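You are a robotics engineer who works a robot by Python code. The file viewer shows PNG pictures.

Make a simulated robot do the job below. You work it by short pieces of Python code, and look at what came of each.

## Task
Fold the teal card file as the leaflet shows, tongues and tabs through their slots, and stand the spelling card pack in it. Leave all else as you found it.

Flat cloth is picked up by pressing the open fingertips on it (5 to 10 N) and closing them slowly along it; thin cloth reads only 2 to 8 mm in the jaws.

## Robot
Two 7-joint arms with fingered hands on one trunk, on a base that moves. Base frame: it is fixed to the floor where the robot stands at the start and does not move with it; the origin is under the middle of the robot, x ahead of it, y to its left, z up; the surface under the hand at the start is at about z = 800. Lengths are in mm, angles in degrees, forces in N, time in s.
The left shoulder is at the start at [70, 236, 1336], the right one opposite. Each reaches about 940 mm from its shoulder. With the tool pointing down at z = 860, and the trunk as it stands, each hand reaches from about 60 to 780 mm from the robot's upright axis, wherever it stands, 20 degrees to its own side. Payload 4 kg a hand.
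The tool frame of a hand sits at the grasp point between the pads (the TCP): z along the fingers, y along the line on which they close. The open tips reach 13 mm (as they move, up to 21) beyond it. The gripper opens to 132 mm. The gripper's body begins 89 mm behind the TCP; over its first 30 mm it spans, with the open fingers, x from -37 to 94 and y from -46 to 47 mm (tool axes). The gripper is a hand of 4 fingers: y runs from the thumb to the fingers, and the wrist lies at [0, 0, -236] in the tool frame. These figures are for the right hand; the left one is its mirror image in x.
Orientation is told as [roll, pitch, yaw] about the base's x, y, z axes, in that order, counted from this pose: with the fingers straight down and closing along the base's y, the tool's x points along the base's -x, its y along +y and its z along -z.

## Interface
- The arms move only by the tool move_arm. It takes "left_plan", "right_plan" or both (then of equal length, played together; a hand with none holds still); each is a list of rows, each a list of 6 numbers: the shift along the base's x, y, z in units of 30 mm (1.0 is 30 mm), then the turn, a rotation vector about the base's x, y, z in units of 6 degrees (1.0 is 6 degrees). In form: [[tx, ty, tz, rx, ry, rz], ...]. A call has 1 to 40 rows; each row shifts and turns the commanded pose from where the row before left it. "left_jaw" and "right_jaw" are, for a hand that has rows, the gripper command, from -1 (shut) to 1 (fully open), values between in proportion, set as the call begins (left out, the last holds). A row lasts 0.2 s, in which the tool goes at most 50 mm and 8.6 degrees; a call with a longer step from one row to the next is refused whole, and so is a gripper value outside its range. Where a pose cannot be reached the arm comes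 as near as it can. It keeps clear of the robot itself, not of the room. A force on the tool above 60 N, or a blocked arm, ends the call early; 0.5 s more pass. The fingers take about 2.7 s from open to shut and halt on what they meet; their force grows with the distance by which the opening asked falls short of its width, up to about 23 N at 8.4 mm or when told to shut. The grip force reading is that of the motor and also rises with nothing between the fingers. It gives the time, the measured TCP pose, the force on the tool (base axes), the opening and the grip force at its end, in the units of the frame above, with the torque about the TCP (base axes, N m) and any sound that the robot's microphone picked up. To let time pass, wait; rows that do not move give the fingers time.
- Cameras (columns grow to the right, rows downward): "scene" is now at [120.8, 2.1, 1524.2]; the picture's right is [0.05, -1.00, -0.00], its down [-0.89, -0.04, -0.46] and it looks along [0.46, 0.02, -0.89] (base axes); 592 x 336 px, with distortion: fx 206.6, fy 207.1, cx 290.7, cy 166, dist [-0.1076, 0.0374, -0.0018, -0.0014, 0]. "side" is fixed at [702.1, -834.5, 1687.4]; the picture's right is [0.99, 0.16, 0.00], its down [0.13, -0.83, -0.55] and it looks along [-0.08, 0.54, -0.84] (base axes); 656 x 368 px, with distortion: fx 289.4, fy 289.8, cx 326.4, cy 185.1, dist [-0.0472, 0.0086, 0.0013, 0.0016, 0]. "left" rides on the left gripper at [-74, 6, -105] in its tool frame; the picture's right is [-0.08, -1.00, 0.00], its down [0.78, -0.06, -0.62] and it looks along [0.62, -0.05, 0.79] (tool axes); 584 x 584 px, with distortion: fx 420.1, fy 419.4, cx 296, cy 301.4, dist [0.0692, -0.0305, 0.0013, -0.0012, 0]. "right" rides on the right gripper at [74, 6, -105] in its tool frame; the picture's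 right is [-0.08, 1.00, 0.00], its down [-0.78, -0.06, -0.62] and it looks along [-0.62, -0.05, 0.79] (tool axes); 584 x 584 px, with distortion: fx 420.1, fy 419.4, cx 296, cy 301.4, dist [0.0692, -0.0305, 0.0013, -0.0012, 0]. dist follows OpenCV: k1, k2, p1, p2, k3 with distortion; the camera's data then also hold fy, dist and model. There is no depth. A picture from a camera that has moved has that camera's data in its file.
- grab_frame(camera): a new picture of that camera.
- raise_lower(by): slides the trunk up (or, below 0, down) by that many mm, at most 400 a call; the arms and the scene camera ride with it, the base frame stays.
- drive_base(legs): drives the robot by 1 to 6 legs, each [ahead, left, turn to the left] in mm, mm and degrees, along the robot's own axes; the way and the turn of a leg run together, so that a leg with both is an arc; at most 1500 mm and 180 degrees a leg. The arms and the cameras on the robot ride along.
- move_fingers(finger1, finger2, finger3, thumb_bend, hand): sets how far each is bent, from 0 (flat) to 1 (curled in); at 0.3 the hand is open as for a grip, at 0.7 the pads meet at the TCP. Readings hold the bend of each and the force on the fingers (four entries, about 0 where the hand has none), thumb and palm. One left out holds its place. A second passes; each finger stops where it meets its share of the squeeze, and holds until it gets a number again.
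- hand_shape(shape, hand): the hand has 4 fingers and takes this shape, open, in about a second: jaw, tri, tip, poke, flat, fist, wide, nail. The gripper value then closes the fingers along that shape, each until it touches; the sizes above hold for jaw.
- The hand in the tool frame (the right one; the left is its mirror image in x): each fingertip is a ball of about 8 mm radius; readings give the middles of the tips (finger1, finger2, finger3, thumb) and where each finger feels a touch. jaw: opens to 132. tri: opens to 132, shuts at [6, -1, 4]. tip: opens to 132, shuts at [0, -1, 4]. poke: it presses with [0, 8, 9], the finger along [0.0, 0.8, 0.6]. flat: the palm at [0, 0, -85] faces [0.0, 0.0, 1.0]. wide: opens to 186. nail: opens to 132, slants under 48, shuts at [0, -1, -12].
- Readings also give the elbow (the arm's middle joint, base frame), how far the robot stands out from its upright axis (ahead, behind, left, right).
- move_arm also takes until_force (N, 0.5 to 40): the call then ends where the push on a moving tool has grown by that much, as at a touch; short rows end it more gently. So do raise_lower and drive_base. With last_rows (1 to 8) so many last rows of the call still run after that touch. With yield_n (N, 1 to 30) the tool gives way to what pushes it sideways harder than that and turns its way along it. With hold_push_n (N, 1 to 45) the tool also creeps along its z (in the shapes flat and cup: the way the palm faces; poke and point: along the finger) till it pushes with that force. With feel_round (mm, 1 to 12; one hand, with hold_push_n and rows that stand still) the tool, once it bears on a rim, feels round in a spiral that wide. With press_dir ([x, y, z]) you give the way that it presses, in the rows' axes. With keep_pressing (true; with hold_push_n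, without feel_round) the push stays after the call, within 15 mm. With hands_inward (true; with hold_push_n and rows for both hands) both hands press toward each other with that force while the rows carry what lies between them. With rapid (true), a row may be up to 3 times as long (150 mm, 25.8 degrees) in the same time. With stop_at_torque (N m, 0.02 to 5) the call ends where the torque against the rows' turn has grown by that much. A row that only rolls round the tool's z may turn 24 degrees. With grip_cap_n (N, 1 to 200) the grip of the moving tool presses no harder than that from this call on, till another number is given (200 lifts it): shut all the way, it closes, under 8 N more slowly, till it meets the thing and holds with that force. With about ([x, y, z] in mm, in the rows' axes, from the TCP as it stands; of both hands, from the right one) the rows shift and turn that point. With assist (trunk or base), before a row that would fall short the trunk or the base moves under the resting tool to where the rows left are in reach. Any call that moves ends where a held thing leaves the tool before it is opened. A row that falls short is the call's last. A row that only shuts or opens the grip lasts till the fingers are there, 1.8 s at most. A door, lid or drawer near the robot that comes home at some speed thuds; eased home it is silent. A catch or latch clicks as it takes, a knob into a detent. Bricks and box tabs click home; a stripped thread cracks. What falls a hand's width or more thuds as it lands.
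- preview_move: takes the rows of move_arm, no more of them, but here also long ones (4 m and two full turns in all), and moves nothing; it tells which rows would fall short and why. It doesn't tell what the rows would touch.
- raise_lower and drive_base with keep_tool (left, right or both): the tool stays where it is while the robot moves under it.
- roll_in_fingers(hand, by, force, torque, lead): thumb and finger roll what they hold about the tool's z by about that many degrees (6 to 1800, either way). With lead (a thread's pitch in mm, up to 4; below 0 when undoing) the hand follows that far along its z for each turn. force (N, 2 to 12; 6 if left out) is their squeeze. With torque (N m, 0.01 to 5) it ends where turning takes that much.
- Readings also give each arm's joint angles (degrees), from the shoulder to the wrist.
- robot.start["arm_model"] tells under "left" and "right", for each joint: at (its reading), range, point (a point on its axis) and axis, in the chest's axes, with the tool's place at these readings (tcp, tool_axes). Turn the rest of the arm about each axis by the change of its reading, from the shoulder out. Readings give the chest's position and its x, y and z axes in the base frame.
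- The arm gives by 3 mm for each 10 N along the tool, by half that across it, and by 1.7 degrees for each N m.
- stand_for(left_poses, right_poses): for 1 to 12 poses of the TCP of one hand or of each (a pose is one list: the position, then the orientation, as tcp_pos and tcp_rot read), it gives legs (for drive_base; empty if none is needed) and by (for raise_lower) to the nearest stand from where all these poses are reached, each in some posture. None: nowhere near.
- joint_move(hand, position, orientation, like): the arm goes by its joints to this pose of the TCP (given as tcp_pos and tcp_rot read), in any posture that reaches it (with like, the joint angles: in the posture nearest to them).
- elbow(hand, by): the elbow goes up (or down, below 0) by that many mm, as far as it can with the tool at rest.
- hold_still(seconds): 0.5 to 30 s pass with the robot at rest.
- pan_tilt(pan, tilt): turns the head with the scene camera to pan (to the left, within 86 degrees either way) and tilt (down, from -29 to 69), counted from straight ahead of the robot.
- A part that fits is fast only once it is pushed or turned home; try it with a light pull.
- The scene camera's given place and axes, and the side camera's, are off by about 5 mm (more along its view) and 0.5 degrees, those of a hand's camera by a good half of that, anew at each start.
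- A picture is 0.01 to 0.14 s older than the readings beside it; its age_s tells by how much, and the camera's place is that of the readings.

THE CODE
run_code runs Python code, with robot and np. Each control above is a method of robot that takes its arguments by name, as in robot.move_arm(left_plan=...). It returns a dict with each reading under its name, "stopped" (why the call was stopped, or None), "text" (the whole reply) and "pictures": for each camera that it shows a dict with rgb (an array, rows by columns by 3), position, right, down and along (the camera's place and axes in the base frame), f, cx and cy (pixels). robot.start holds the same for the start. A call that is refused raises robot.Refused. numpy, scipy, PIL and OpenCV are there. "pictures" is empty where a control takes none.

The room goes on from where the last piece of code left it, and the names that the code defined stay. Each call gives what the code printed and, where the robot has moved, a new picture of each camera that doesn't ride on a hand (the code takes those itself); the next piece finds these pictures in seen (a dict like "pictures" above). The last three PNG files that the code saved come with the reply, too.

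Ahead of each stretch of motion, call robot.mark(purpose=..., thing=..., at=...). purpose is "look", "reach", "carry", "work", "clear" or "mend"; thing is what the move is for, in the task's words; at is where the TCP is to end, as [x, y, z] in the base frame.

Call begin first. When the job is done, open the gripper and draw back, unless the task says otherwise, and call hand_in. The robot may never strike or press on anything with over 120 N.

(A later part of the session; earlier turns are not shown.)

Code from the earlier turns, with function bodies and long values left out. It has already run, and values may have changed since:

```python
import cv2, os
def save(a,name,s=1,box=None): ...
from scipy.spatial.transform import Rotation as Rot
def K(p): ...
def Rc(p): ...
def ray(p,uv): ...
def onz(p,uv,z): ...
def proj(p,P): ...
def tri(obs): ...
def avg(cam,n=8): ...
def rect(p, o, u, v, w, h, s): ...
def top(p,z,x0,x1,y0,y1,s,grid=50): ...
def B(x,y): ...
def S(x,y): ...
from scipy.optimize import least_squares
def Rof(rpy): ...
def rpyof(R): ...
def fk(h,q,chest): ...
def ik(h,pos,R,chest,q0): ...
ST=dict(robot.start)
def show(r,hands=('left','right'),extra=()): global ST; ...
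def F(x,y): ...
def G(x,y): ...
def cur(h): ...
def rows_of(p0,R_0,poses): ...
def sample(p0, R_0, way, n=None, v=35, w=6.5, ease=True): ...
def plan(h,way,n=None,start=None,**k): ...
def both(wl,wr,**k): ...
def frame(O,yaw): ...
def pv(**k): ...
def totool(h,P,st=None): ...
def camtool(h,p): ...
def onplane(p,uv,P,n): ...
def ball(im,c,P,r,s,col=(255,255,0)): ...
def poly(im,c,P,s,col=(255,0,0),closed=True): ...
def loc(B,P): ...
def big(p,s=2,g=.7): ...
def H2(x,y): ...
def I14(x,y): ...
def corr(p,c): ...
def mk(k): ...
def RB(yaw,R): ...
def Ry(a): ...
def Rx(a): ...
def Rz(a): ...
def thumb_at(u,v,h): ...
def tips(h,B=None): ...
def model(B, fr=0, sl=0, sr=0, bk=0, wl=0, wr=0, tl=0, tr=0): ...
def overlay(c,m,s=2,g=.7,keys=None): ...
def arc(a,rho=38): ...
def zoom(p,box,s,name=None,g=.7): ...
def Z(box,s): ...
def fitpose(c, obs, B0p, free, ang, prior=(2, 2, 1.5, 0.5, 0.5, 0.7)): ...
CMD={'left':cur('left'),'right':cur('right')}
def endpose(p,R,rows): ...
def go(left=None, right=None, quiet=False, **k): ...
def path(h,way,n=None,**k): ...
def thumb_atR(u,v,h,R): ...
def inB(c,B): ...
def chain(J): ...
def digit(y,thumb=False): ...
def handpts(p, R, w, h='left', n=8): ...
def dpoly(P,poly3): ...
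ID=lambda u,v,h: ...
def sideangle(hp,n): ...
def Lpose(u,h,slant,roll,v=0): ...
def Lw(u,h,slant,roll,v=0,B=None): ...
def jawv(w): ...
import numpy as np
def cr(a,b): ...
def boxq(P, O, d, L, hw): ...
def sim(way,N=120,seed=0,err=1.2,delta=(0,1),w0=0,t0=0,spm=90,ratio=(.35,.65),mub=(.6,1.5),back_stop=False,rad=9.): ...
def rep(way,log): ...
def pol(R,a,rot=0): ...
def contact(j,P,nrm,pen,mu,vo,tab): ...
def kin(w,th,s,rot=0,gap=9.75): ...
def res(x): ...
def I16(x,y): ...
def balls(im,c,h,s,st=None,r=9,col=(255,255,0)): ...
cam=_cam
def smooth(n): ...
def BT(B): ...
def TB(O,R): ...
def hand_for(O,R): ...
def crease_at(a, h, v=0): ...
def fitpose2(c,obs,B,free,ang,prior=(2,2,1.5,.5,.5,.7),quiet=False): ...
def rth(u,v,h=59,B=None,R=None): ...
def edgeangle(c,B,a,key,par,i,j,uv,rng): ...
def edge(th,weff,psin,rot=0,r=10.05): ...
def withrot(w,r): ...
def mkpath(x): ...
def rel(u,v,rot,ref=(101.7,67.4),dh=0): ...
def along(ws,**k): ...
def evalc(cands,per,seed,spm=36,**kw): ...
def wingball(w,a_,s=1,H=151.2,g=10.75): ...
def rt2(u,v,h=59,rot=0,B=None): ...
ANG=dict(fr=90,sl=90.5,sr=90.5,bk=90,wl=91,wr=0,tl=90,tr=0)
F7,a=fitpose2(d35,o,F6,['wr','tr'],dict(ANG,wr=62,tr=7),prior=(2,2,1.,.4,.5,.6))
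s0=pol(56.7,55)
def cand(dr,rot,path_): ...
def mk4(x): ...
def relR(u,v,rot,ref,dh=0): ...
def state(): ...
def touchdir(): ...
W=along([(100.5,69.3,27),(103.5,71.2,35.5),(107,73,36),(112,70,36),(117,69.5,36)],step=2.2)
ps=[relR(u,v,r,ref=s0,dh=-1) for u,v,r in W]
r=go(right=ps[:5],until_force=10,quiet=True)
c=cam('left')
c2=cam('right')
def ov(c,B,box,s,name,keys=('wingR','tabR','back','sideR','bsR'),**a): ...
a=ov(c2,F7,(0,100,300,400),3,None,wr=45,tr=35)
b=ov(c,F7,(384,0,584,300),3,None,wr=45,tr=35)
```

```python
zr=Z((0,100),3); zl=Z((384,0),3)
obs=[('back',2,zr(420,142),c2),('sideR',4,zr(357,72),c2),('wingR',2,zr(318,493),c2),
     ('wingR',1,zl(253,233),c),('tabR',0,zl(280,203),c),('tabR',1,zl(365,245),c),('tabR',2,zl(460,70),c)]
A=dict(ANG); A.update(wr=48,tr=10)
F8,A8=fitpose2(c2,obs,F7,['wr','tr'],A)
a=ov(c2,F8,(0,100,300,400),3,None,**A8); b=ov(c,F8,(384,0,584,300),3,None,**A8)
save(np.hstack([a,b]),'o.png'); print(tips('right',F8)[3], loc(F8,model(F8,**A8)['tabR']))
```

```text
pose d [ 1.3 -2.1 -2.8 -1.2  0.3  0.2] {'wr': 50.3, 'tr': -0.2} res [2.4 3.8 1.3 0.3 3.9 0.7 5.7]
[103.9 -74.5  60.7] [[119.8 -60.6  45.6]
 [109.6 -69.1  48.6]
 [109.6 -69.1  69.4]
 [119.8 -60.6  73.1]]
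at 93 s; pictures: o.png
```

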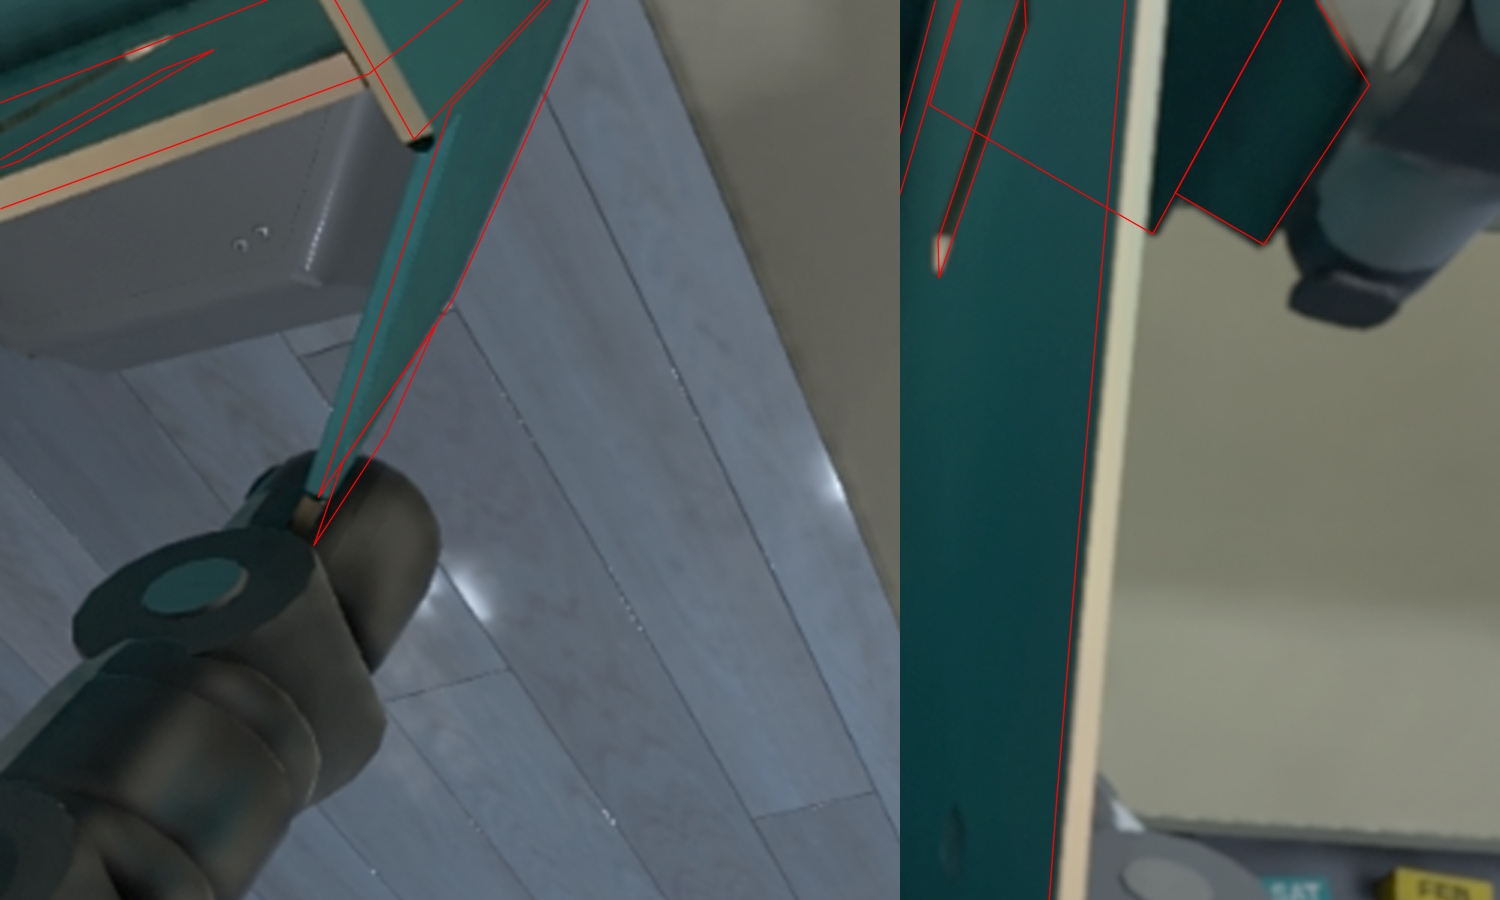

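```python
W=along([(107,73,36),(108.5,68.8,36)],step=2.3)
ps=[relR(u,v,r,ref=s0,dh=-1) for u,v,r in W]
print(pv(right_plan=rows_of(*CMD['right'],ps)))
def look():
    global c,c2
    c=cam('left'); c2=cam('right')
    a=zoom(c,(404,0,584,200),4); b=zoom(c2,(20,120,240,320),4); save(np.hstack([b,a]),'o.png')
def rep(r): print(r['stopped'],state(),touchdir(),ST['right_finger forces'],ST['right_contact_force'],ST['left_contact_force'],ST['right_joint angles'],r.get('heard'))
r=go(right=ps,until_force=8,quiet=True); rep(r); look()
```

```text
['every row is in reach']
t 94.1 stopped None
  + left_touch [[-22.6, 30.0, 3.9], [-0.2, 30.4, 4.6], [22.7, 29.9, 3.8], [-0.2, -34.9, 3.4]]
  + right_touch [None, None, None, [8.2, -60.2, -6.9]]
  + right joints allow a turn about the tool's z of [0.0, -360.0]
None [110.7  68.   -0.6] (62, 14.6) [0.0, 0.0, 0.0, 0.0, 0.3, 0.0] [0.0, -0.5, 0.3] [-2.6, 1.3, -0.3] [74.6, 20.2, -106.0, 93.6, -69.3, -16.1, 172.5] None
at 94 s; pictures: scene, side, o.png
```

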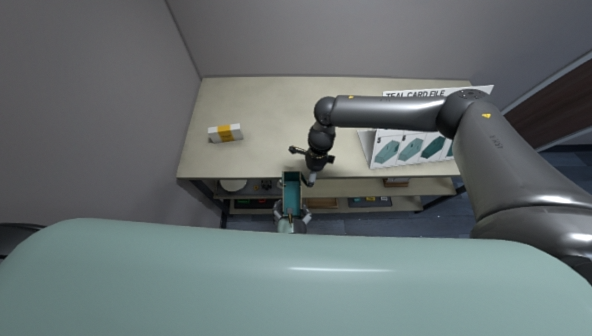

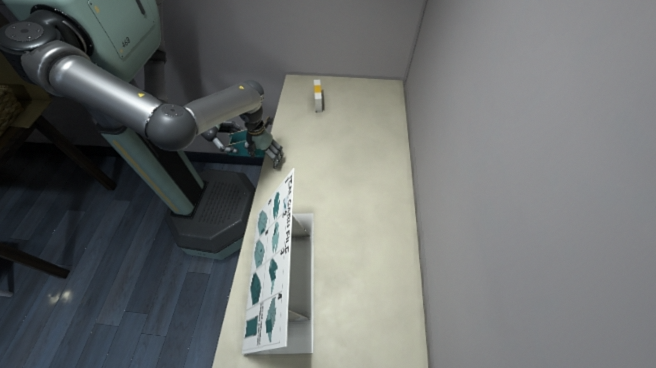

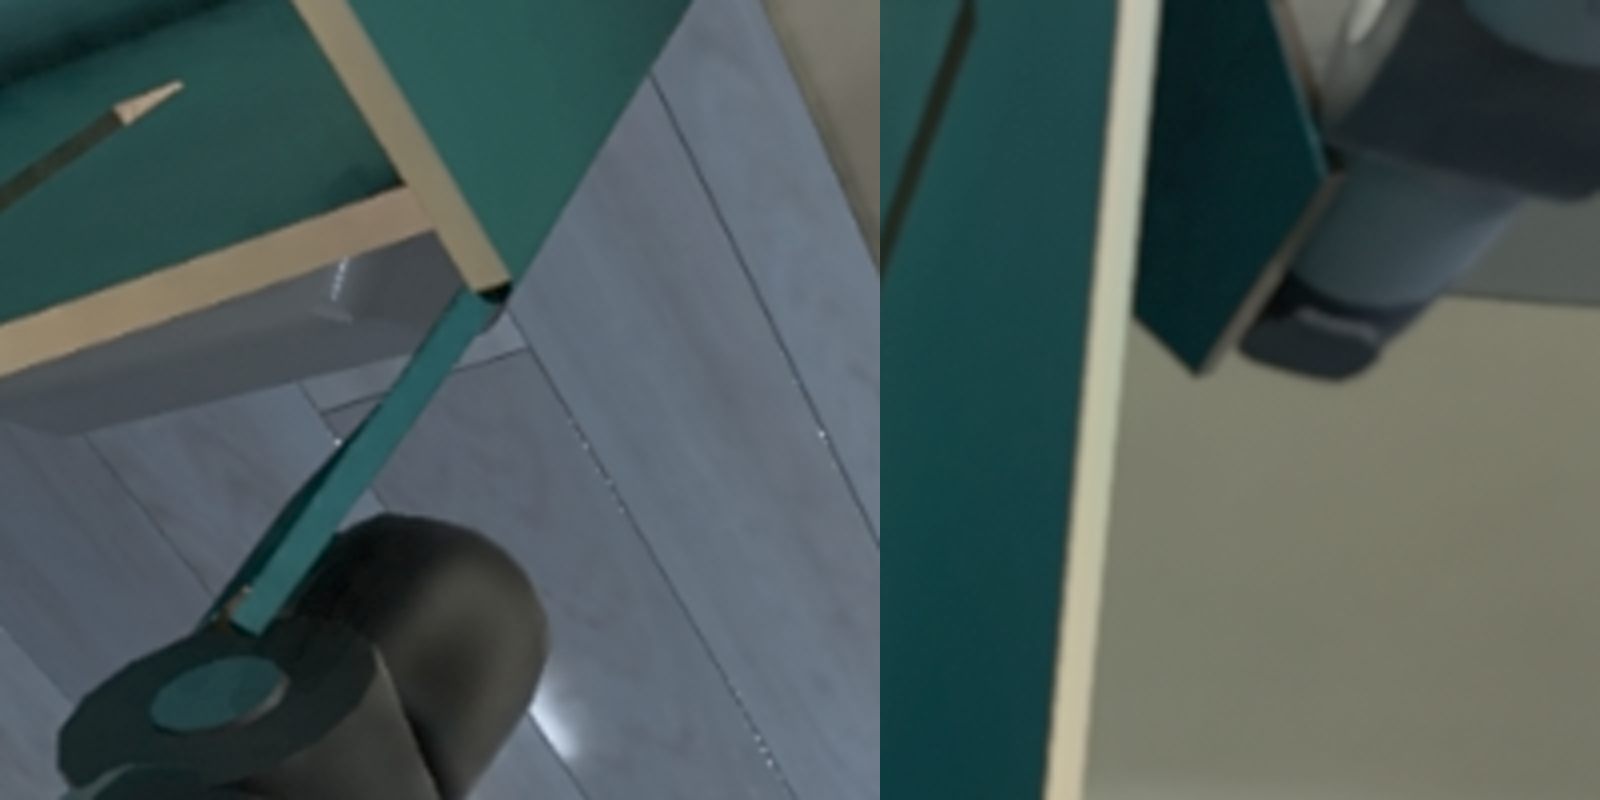

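```python
import linecache
ks=[k for k in linecache.cache if not k.endswith('.py')]
print(len(ks),ks[:3],ks[-3:])
print(go.__code__.co_filename, relR.__code__.co_filename, rel.__code__.co_filename, rt2.__code__.co_filename, wingball.__code__.co_filename, state.__code__.co_filename)
```

```text
85 ['code0', 'code1', 'code2'] ['code82', 'code83', 'code84']
code20 code76 code57 code66 code66 code76
at 94 s; pictures: none, as the robot has not moved
```

```python
W=along([(108.5,68.8,36),(107,76,23),(104.5,84,6)],step=2.4)
ps=[relR(u,v,r,ref=s0,dh=-1) for u,v,r in W]
print(len(ps),pv(right_plan=rows_of(*CMD['right'],ps)))
robot.mark(purpose='mend',thing='teal card file right tab',at=[float(x) for x in ps[-1][0]])
r=go(right=ps,quiet=True); rep(r)
c=cam('left',10); c2=cam('right',12)
zoom(c,(384,0,584,200),5,'l.png',.5); zoom(c2,(0,40,300,340),4,'r.png',.5); print(tips('right',F7)[3],ST['right_fingertips'][3])
```

```text
9 ['every row is in reach']
t 96.5 stopped None
  + left_touch [[-22.4, 29.4, 3.6], [0.0, 30.4, 5.0], [23.8, 29.6, 3.8], [-0.3, -35.1, 3.8]]
  + right joints allow a turn about the tool's z of [30.0, -330.0]
None [106.3  81.6  -1.9] None [0.1, 0.1, 0.0, 0.0, 0.0, 0.1] [-0.2, 0.2, 0.1] [-1.9, 0.6, 0.2] [76.7, 17.8, -109.3, 94.1, -67.1, -14.6, 145.5] None
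[106.2 -84.   56.6] [0.5, -53.6, 3.9]
at 96 s; pictures: scene, side, l.png, r.png
```

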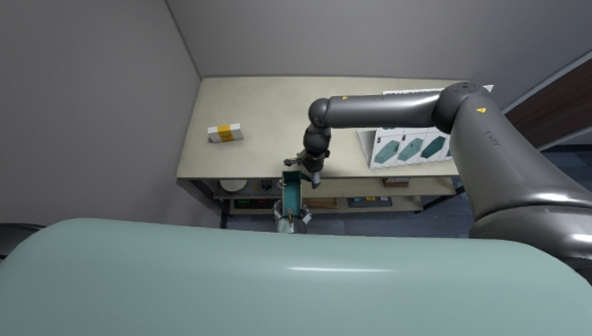

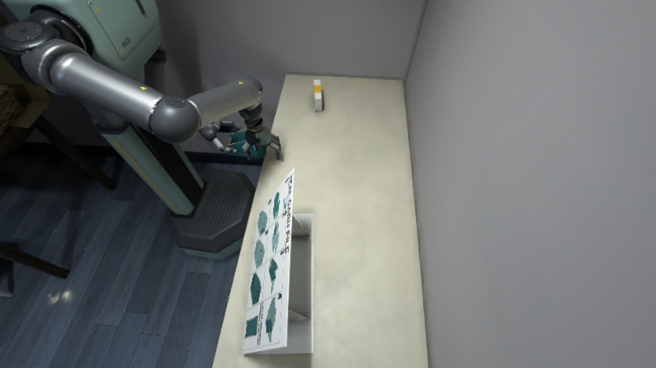

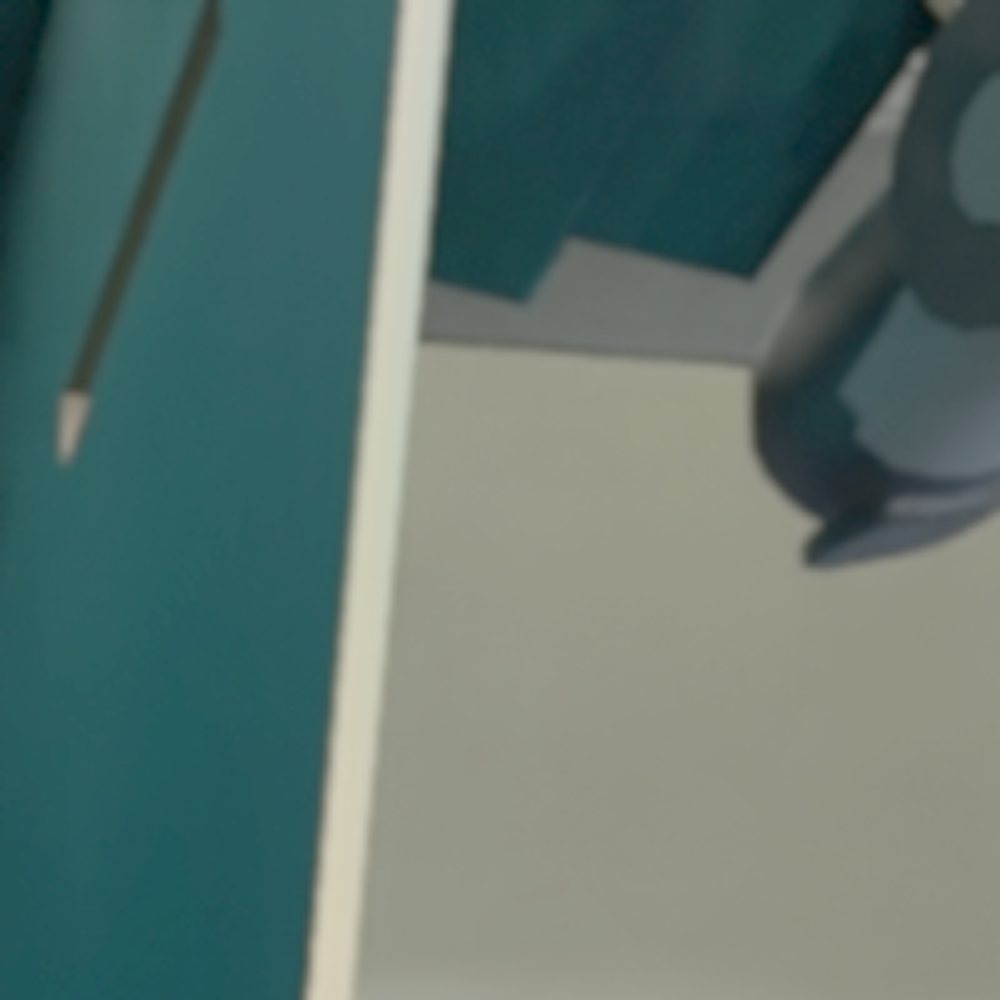

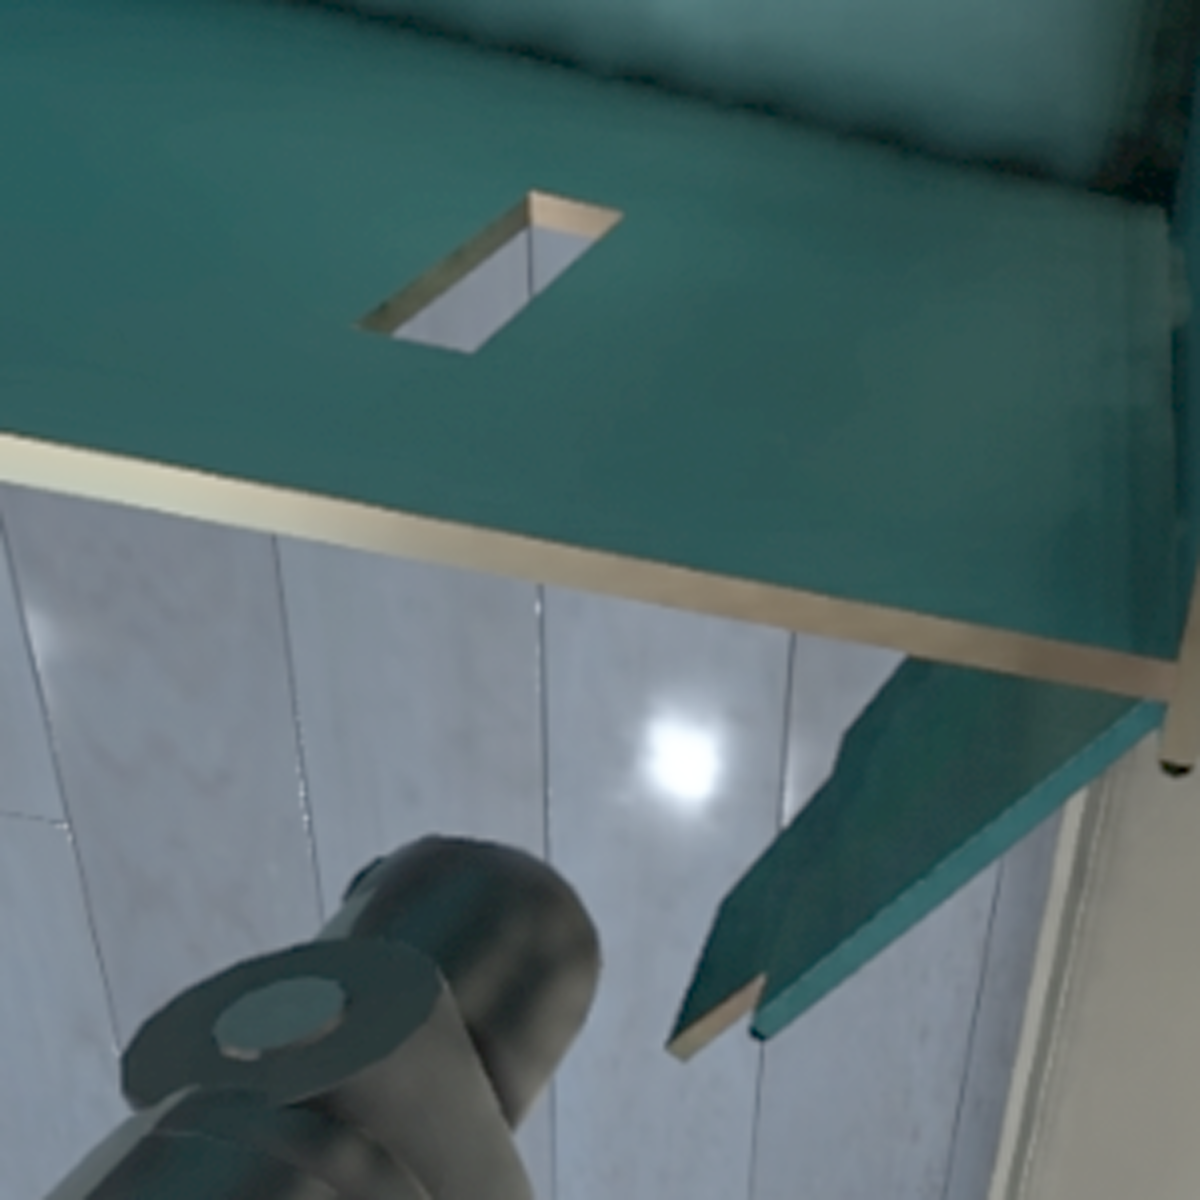

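```python
def wp(w,t,a,b,h,H=150.6):
    # point on the right wing/tab: a along (from the hinge), b toward the inner face; file coords
    r=np.radians; d1=np.array([-np.sin(r(w)),-np.cos(r(w))]); d2=np.array([-np.sin(r(w+t)),-np.cos(r(w+t))])
    d=d1 if a<=40 else d2; n=np.array([d[1],-d[0]])
    p=np.array([H,-35.])+min(a,40)*d1+max(a-40,0)*d2+b*n
    return (p[0],p[1],h+1.1)
print(wp(0,0,20,1,0))
def fitR(obs,B,w0,t0,prior=(2,2,2,.5,.5,.6),extra=True):
    O0,R00=BT(B); piv=np.array([130.,-50,60])
    def mkB(x):
        Rm=R00@Rz(x[5])@Ry(x[4])@Rx(x[3]); return TB(O0+R00@(piv+x[:3])-Rm@piv,Rm)
    def f(x):
        Bx=mkB(x); e=[proj(cc,Bx(*(P(x[6],x[7]) if callable(P) else P)))[0]-uv for P,uv,cc in obs]
        return np.r_[np.ravel(e)/.7,x[:6]/np.array(prior)]
    s=least_squares(f,np.r_[np.zeros(6),w0,t0],loss='soft_l1')
    print('d',s.x,'res',np.round(np.hypot(*(s.fun[:-6].reshape(-1,2).T))*.7,1)); return mkB(s.x),s.x[6],s.x[7]
Wp=lambda a,b,h:(lambda w,t:wp(w,t,a,b,h))
zr=Z((0,40),4); zl=Z((384,0),5)
oR=[((108,-30.9,43.1),zr(533,190),c2),((113.6,-30.9,43.1),zr(625,211),c2),((108,-30.9,75.1),zr(356,325),c2),((113.6,-30.9,75.1),zr(472,352),c2),
    (Wp(40,0,78.2),zr(758,1033),c2),(Wp(53.3,0,68.7),zr(675,1054),c2),(Wp(40.01,1.1,72.4),zr(765,970),c2),(Wp(53.3,1.1,47.9),zr(722,903),c2),(Wp(40,1.1,38.6),zr(845,737),c2),
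    ((149.5,-30.9,96.1),zr(1176,660),c2),((150.6,-34.8,96.5),zr(1178,765),c2)]
oL=[(Wp(40,1.1,38.6),zl(526,303),c),(Wp(40.01,1.1,44.9),zl(568,237),c),(Wp(53.3,1.1,47.9),zl(752,280),c),(Wp(53.3,0,68.7),zl(930,45),c),((108,-30.9,43.1),zl(66,465),c)]
G1,w_,t_=fitR(oR,F7,30,3); print(w_,t_,tips('right',G1)[3],wp(w_,t_,53.3,0,58))
G2,w2,t2=fitR(oL,F7,30,3); print(w2,t2,tips('right',G2)[3],wp(w2,t2,53.3,0,58))
G3,w3,t3=fitR(oL+oR,F7,30,3); print(w3,t3,tips('right',G3)[3],wp(w3,t3,53.3,0,58))
im=big(c2,4,.5); balls(im,c2,'right',4,r=9.5); save(im[700:1500,100:1100],'r.png')
im=big(c,5,.5); balls(im,c,'right',5,r=9.5); save(im[0:700,2200:2920],'l.png')
```

```text
(np.float64(149.6), np.float64(-55.0), 1.1)
d [ 0.9 -0.5 -0.3 -0.2  0.8  0.6 31.1  2. ] res [1.2 1.  0.8 0.4 0.8 1.6 1.1 2.  1.9 1.3 4.7]
31.069206656654934 2.0164195677223993 [105.1 -83.2  56.3] (np.float64(122.6967169465966), np.float64(-80.40526345809192), 59.1)
d [ 2.9 -4.2 -4.5 -0.1 -0.3 -0.4 29.4  5.2] res [0.2 0.4 3.7 5.6 0.3]
29.391764419476836 5.2338770052104024 [103.6 -80.   61.1] (np.float64(123.4116386659664), np.float64(-80.79570728090468), 59.1)
d [ 0.3 -1.2 -1.5 -0.5  1.3 -0.2 30.2  1.8] res [ 3.2  3.5  3.8 11.   4.4  0.4  0.4  1.2  1.3  0.8  1.9  1.2  1.4  3.2  2.2  5.2]
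30.182770517076644 1.8327333944167474 [106.1 -82.8  57.3] (np.float64(123.43862092895854), np.float64(-80.85417320165061), 59.1)
at 96 s; pictures: r.png, l.png
```

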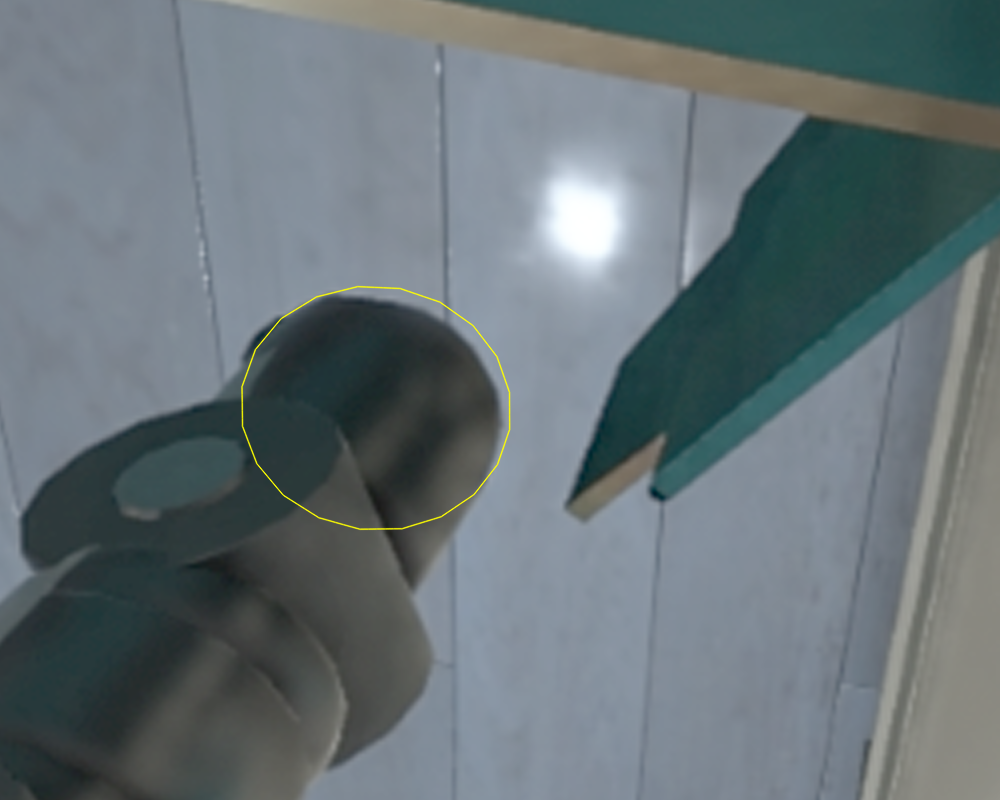

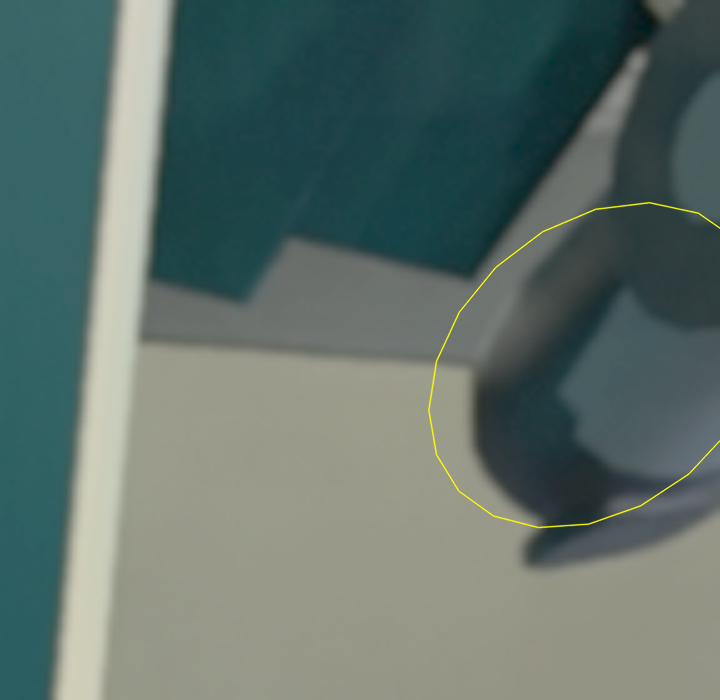

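```python
TT=np.array([.4,-53.8,3.9]); Rbase=CMD['right'][1].copy(); GB=G1
def gp(u,v,h=58.5,rot=0,o=(0,0,0)):   # v = distance out to the right; rot = clockwise from Rbase
    R=Rz(-rot)@Rbase; return GB(u+o[0],-(v+o[1]),h+o[2])-R@TT,R
def th(B=None):
    p=tips('right',B or GB)[3]; return np.array([p[0],-p[1],p[2]])
def cmdth(B=None):
    p=loc(B or GB,CMD['right'][0]+CMD['right'][1]@TT); return np.array([p[0],-p[1],p[2]])
print(th(),cmdth())
tip=np.array([122.7,80.4]); ax=np.array([-np.sin(np.radians(33)),np.cos(np.radians(33))]); lat=np.array([-ax[1],ax[0]])  # lat: toward the inner side
way=[gp(107.5,93),gp(*(tip+19.5*ax)),gp(*(tip+15.5*ax)),gp(*(tip+11*ax))]
ps=path('right',way,v=4.5)
print(len(ps),lat,pv(right_plan=rows_of(*CMD['right'],ps)))
robot.mark(purpose='mend',thing='teal card file right tab',at=[float(x) for x in ps[-1][0]])
r=go(right=ps,quiet=True); rep(r); d=th()[:2]-tip; print(th(),cmdth(),'axial',d@ax,'lat',d@lat)
c=cam('left',10); c2=cam('right',12)
zoom(c,(384,0,584,200),5,'l.png',.5); zoom(c2,(0,40,300,340),4,'r.png',.5)
```

```text
[105.1  83.2  56.3] [101.4  81.   56.7]
9 [-0.8 -0.5] ['every row is in reach']
t 98.6 stopped None
  + left_touch [[-22.7, 29.9, 4.1], [0.8, 29.5, 5.5], [22.7, 30.5, 3.9], [-0.1, -35.5, 4.1]]
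  + right joints allow a turn about the tool's z of [30.0, -330.0]
None [121.1  90.1   2.4] None [0.1, 0.1, 0.1, 0.0, 0.0, 0.0] [-0.4, 0.1, -0.9] [-2.5, 0.5, -0.1] [77.2, 18.5, -108.8, 92.1, -67.1, -13.2, 143.0] None
[119.7  91.9  60.8] [116.7  89.6  58.5] axial 11.269589482015228 lat -3.754517349177226
at 99 s; pictures: scene, side, l.png, r.png
```

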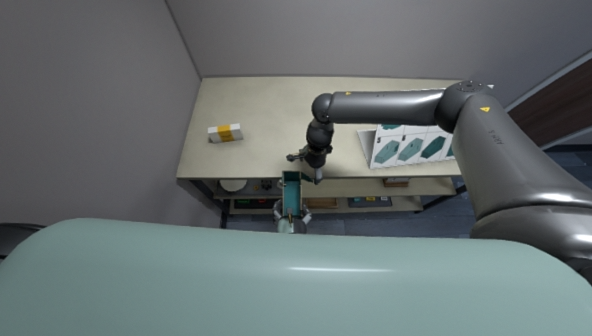

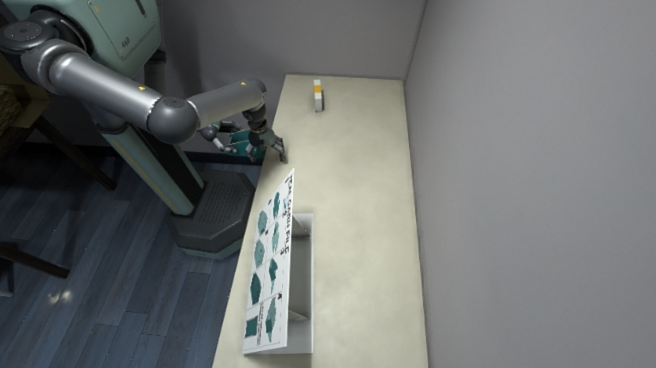

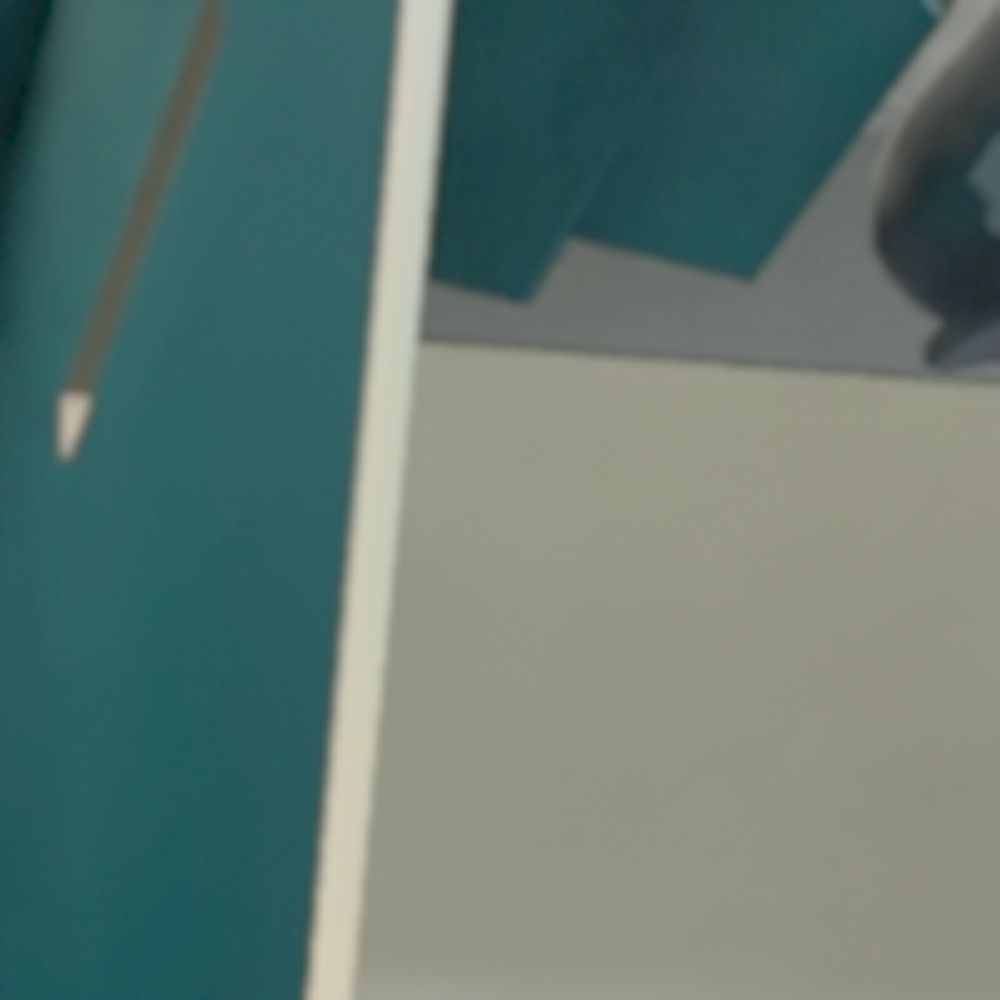

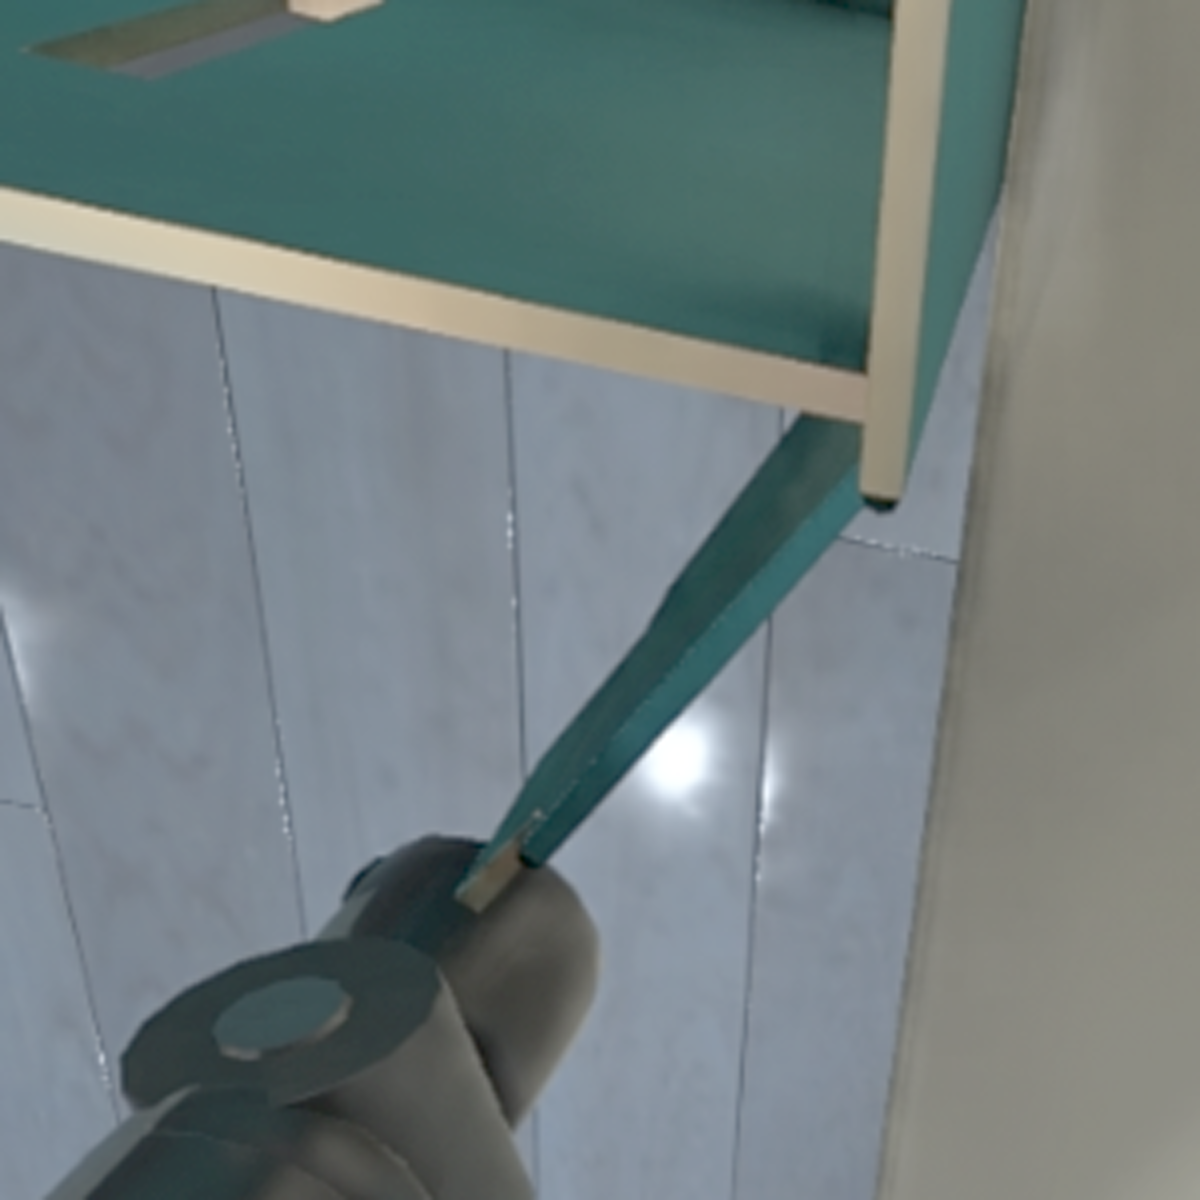

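```python
o2=[((113.6,-30.9,75.1),zr(148,79),c2),((108,-30.9,75.1),zr(18,49),c2),
    (Wp(40,0,78.2),zr(531,857),c2),(Wp(53.3,0,68.7),zr(467,903),c2),(Wp(40.01,1.1,72.4),zr(538,812),c2),(Wp(53.3,1.1,47.9),zr(541,765),c2),(Wp(40,1.1,38.6),zr(672,586),c2),
    ((149.5,-30.9,96.1),zr(868,373),c2),((150.6,-34.8,96.5),zr(880,497),c2)]
G4,w4,t4=fitR(o2,G1,31,2); G5,w5,t5=fitR(o2+oR,G1,31,2)
def offs(B,w,t):
    tp=np.array(wp(w,t,53.3,0,58))[:2]*[1,-1]; a=np.radians(w+t); ax=np.array([-np.sin(a),np.cos(a)]); d=th(B)[:2]-tp
    return round(d@ax,2),round(d@np.array([-ax[1],ax[0]]),2),th(B)[2].round(1)
print(w4,t4,offs(G4,w4,t4)); print(w5,t5,offs(G5,w5,t5))
# where the ball really is in the picture
im=big(c2,4,.5); balls(im,c2,'right',4,r=8.7)
for hh in (47.9,58,68.7): poly(im,c2,[G4(*wp(w4,t4,a_,b_,hh)) for a_,b_ in ((40.01,1.1),(53.3,1.1),(53.3,-1.1),(40.01,-1.1))],4,(255,0,0))
poly(im,c2,[G4(*wp(w4,t4,a_,0,th(G4)[2]-1.1)) for a_ in (53.3,64.5)],4,(0,255,0))
q=(proj(c2,tips('right')[3])[0]+.5)*4-.5; cv2.circle(im,(int(q[0]),int(q[1])),3,(255,255,0),-1)
save(im[850:1350,250:750],'r.png',2); print(ST['right_fingertips'][3])
```

```text
d [-0.9 -0.6  1.8  0.3 -0.4  0.1 31.5  2. ] res [0.4 0.2 2.  1.4 1.9 3.2 1.4 1.4 4.3]
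d [-0.3 -0.1  1.4  0.2 -0.8 -0.4 31.5  0. ] res [6.4 6.3 1.4 2.8 4.8 5.3 1.5 3.2 7.9 0.2 0.4 4.6 3.8 5.3 5.2 6.  1.9 3.9 7.7 3.8]
31.54279365554309 1.9835935608764093 (np.float64(10.25), np.float64(-4.57), np.float64(59.2))
31.54610496435291 0.047599387167508764 (np.float64(11.02), np.float64(-3.9), np.float64(59.6))
[0.5, -53.6, 3.9]
at 99 s; pictures: r.png
```

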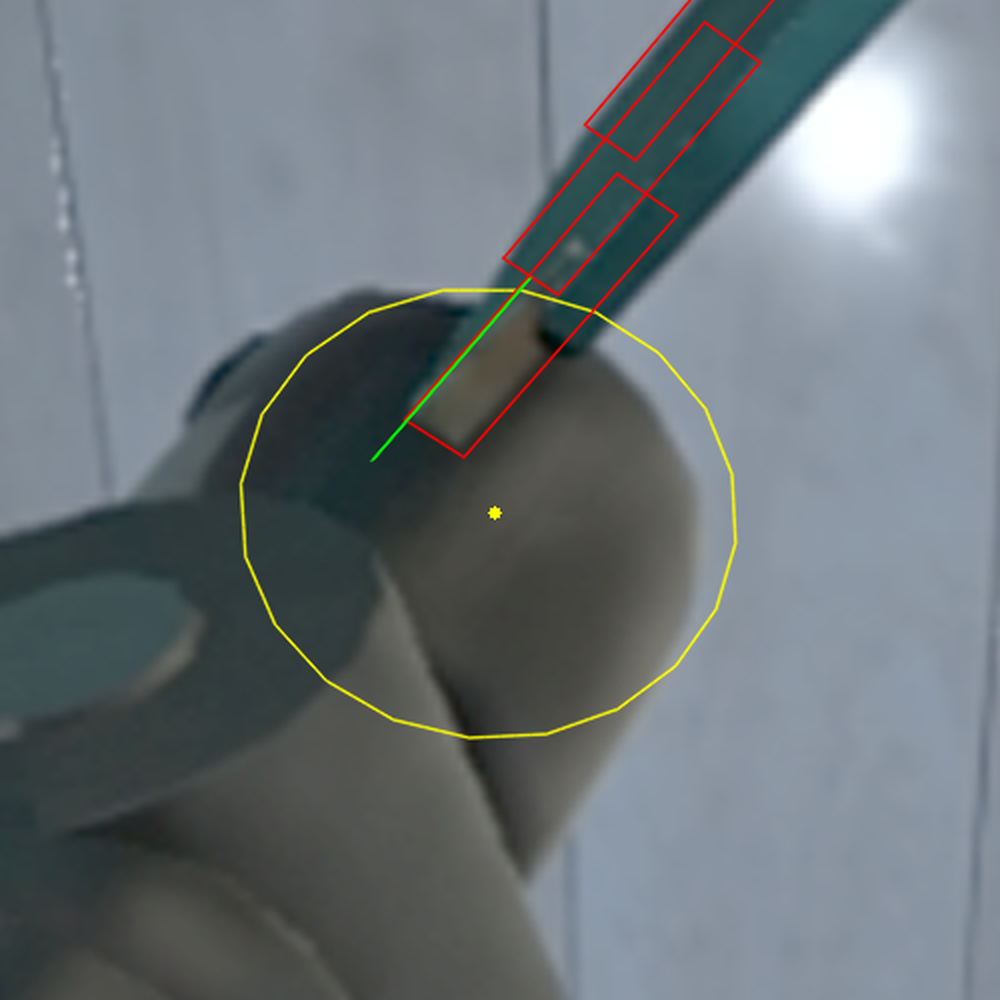

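```python
def nudge(da,dl,drot=0,ang=33.5,dh=0,base=None):
    p,R=base or CMD['right']; a=np.radians(ang); ax=np.array([-np.sin(a),-np.cos(a),0]); lt=np.array([-np.cos(a),np.sin(a),0])
    P=p+R@TT+BT(GB)[1]@(da*ax+dl*lt)+[0,0,dh]; R2=Rz(-drot)@R; return P-R2@TT,R2
t0_=th()
ps=[nudge(.5,2.),nudge(.5,3.8),nudge(.3,4.4),nudge(.3,4.4)]
r=go(right=ps,quiet=True); rep(r); d=(th()-t0_)[:2]; print(th(),'moved ax',d@ax,'lat',d@lat, offs(G4,w4,t4))
def aim(name='r.png'):
    global c2
    c2=cam('right',12); im=big(c2,8,.5)
    q=(proj(c2,tips('right')[3])[0]+.5)*8-.5; cv2.circle(im,(int(q[0]),int(q[1])),3,(255,255,0),-1); cv2.circle(im,(int(q[0])-40,int(q[1])+3),4,(0,255,255),-1)
    save(im[1600:2700,500:1600],name)
aim()
```

```text
t 99.8 stopped None
  + left_touch [[-23.4, 29.7, 4.6], [0.5, 29.3, 5.6], [23.2, 29.4, 3.1], [0.1, -34.5, 4.9]]
  + right joints allow a turn about the tool's z of [30.0, -330.0]
None [114.9  87.3   0.9] None [0.0, 0.0, 0.0, 0.0, 0.1, 0.0] [0.1, -0.2, 0.0] [-1.0, 0.7, -0.5] [76.9, 18.3, -108.8, 92.6, -67.2, -13.7, 143.6] None
[113.5  89.1  59.3] moved ax 0.9855961298942428 lat 6.7252270082041985 (np.float64(11.29), np.float64(2.15), np.float64(57.7))
at 100 s; pictures: scene, side, r.png
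```

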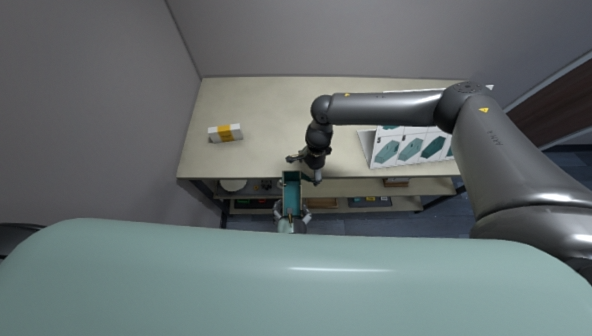

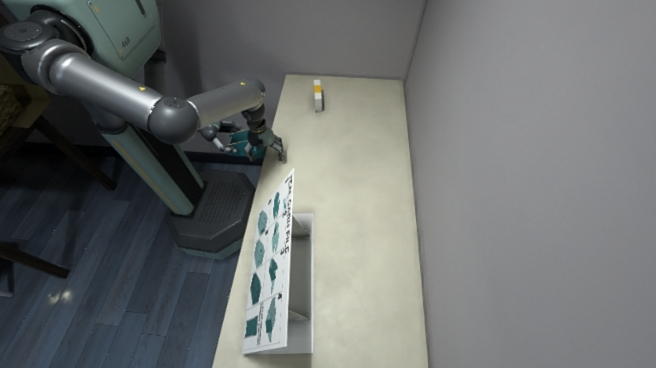

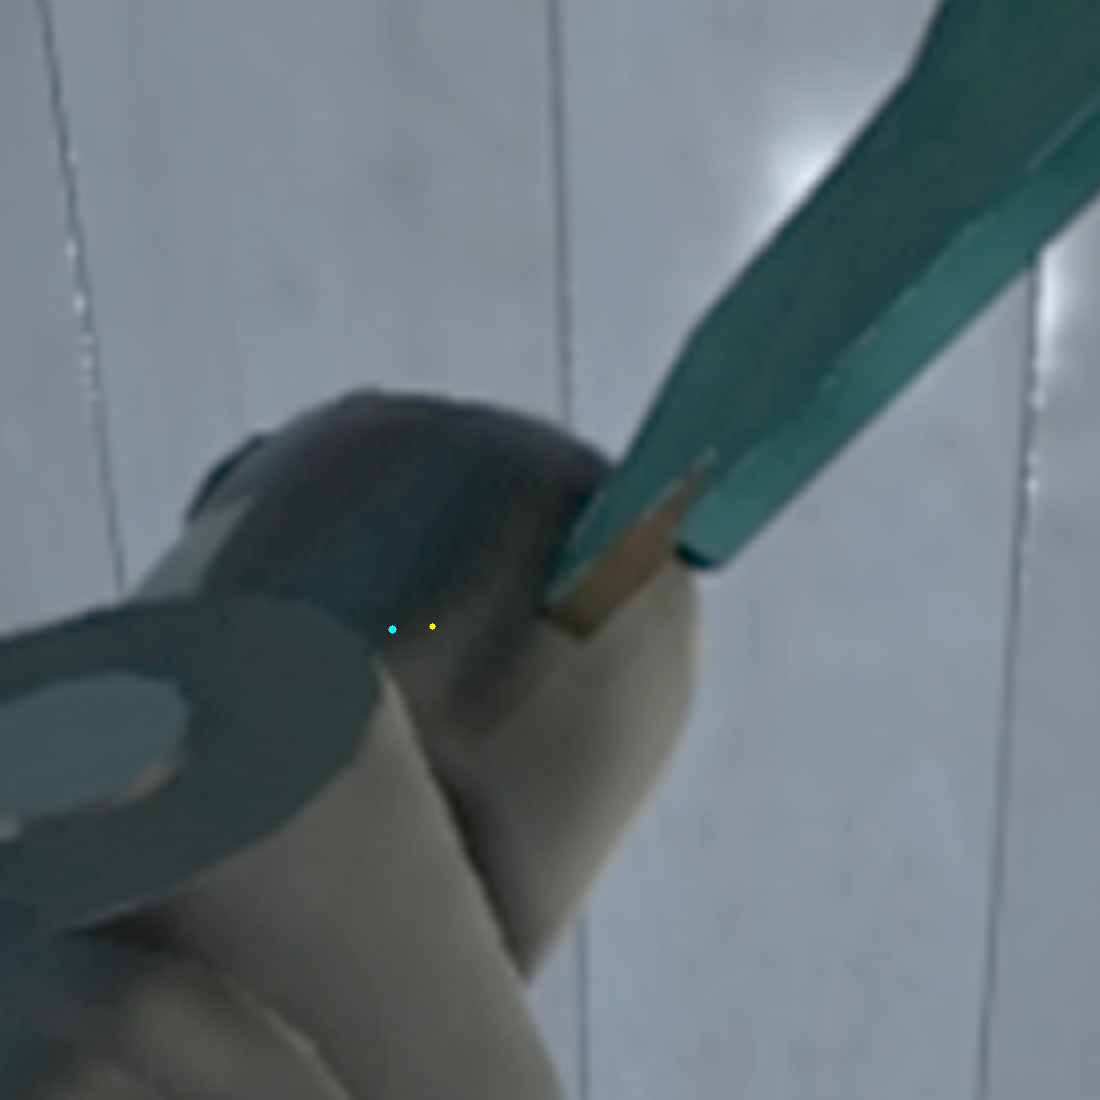

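```python
g=robot.grab_frame(camera='right'); print([k for k in g if k!='pictures']); print(g['text'][:600])
print(g['pictures']['right']['position'], c2['position'])
```

```text
['stopped', 'text', 'taken']
taken
[ 352.9 -116.5  929.1] [ 354.3 -117.1  927.8]
at 100 s; pictures: none, as the robot has not moved
```

```python
S0=robot.start
print(list(S0['pictures'].keys()))
CT={}
for h in ('left','right'):
    p=S0['pictures'][h]; R=Rof(S0[h+'_tcp_rot']); CT[h]=((p['position']-np.array(S0[h+'_tcp_pos']))@R, Rc(p)@R)
    print(CT[h])
def settled(h):
    p=robot.grab_frame(camera=h)['pictures'][h]; M=Rc(p).T@CT[h][1]; U,_,V=np.linalg.svd(M); R=U@V
    return p['position']-R@CT[h][0],R
def sync():
    for h in ('left','right'):
        p,R=settled(h); R0=Rof([0,0,0]); e=Rot.from_matrix(R@R0.T).as_euler('xyz',degrees=True)
        assert np.abs(Rof(e)-R).max()<1e-4
        ST[h+'_tcp_pos']=list(p); ST[h+'_tcp_rot']=list(e)
print(cur('right')[0],ST['right_tcp_rot']); sync(); print(cur('right')[0],np.array(ST['right_tcp_rot']),CMD['right'][0]); print(th(),cmdth(),offs(G4,w4,t4))
za=lambda x,y:((x+500+.5)/8-.5,(y+1600+.5)/8-.5)
def latoff(pts,w0=31.5,t0=2):
    ob=[(P,za(*uv),c2) for P,uv in pts]; B,w,t=fitR(ob,G4,w0,t0,prior=(1.5,1.5,.7,.2,.2,.3)); return B,w,t
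B,w,t=latoff([(Wp(40,0,78.2),(697,556)),(Wp(53.3,0,68.7),(565,622)),(Wp(40.01,1.1,72.4),(708,456)),(Wp(53.3,1.1,47.9),(693,334)),(Wp(40,1.1,38.6),(940,8))]); print(w,t,offs(B,w,t))
aim()
```

```text
['scene', 'right', 'left', 'side']
(array([ -75.8,    4.6, -104.7]), array([[-0.1, -1. ,  0. ],
       [ 0.8, -0.1, -0.6],
       [ 0.6, -0. ,  0.8]]))
(array([  74.4,    5.9, -104.4]), array([[-0.1,  1. , -0. ],
       [-0.8, -0.1, -0.6],
       [-0.6, -0. ,  0.8]]))
[ 373.  -186.3  824.5] [0.4, 0.2, -70.0]
[ 373.2 -187.9  824.4] [  0.3   0.2 -70. ] [ 372.4 -184.7  823.4]
[113.6  90.7  59.3] [112.9  87.4  58.5] (np.float64(12.59), np.float64(1.21), np.float64(57.8))
d [ 0.   0.2 -1.3 -0.1 -0.   0.  31.5  1.2] res [2.1 3.5 0.9 0.7 0.9]
31.501846289771766 1.1981934672890133 (np.float64(12.71), np.float64(1.54), np.float64(59.0))
at 100 s; pictures: r.png
```

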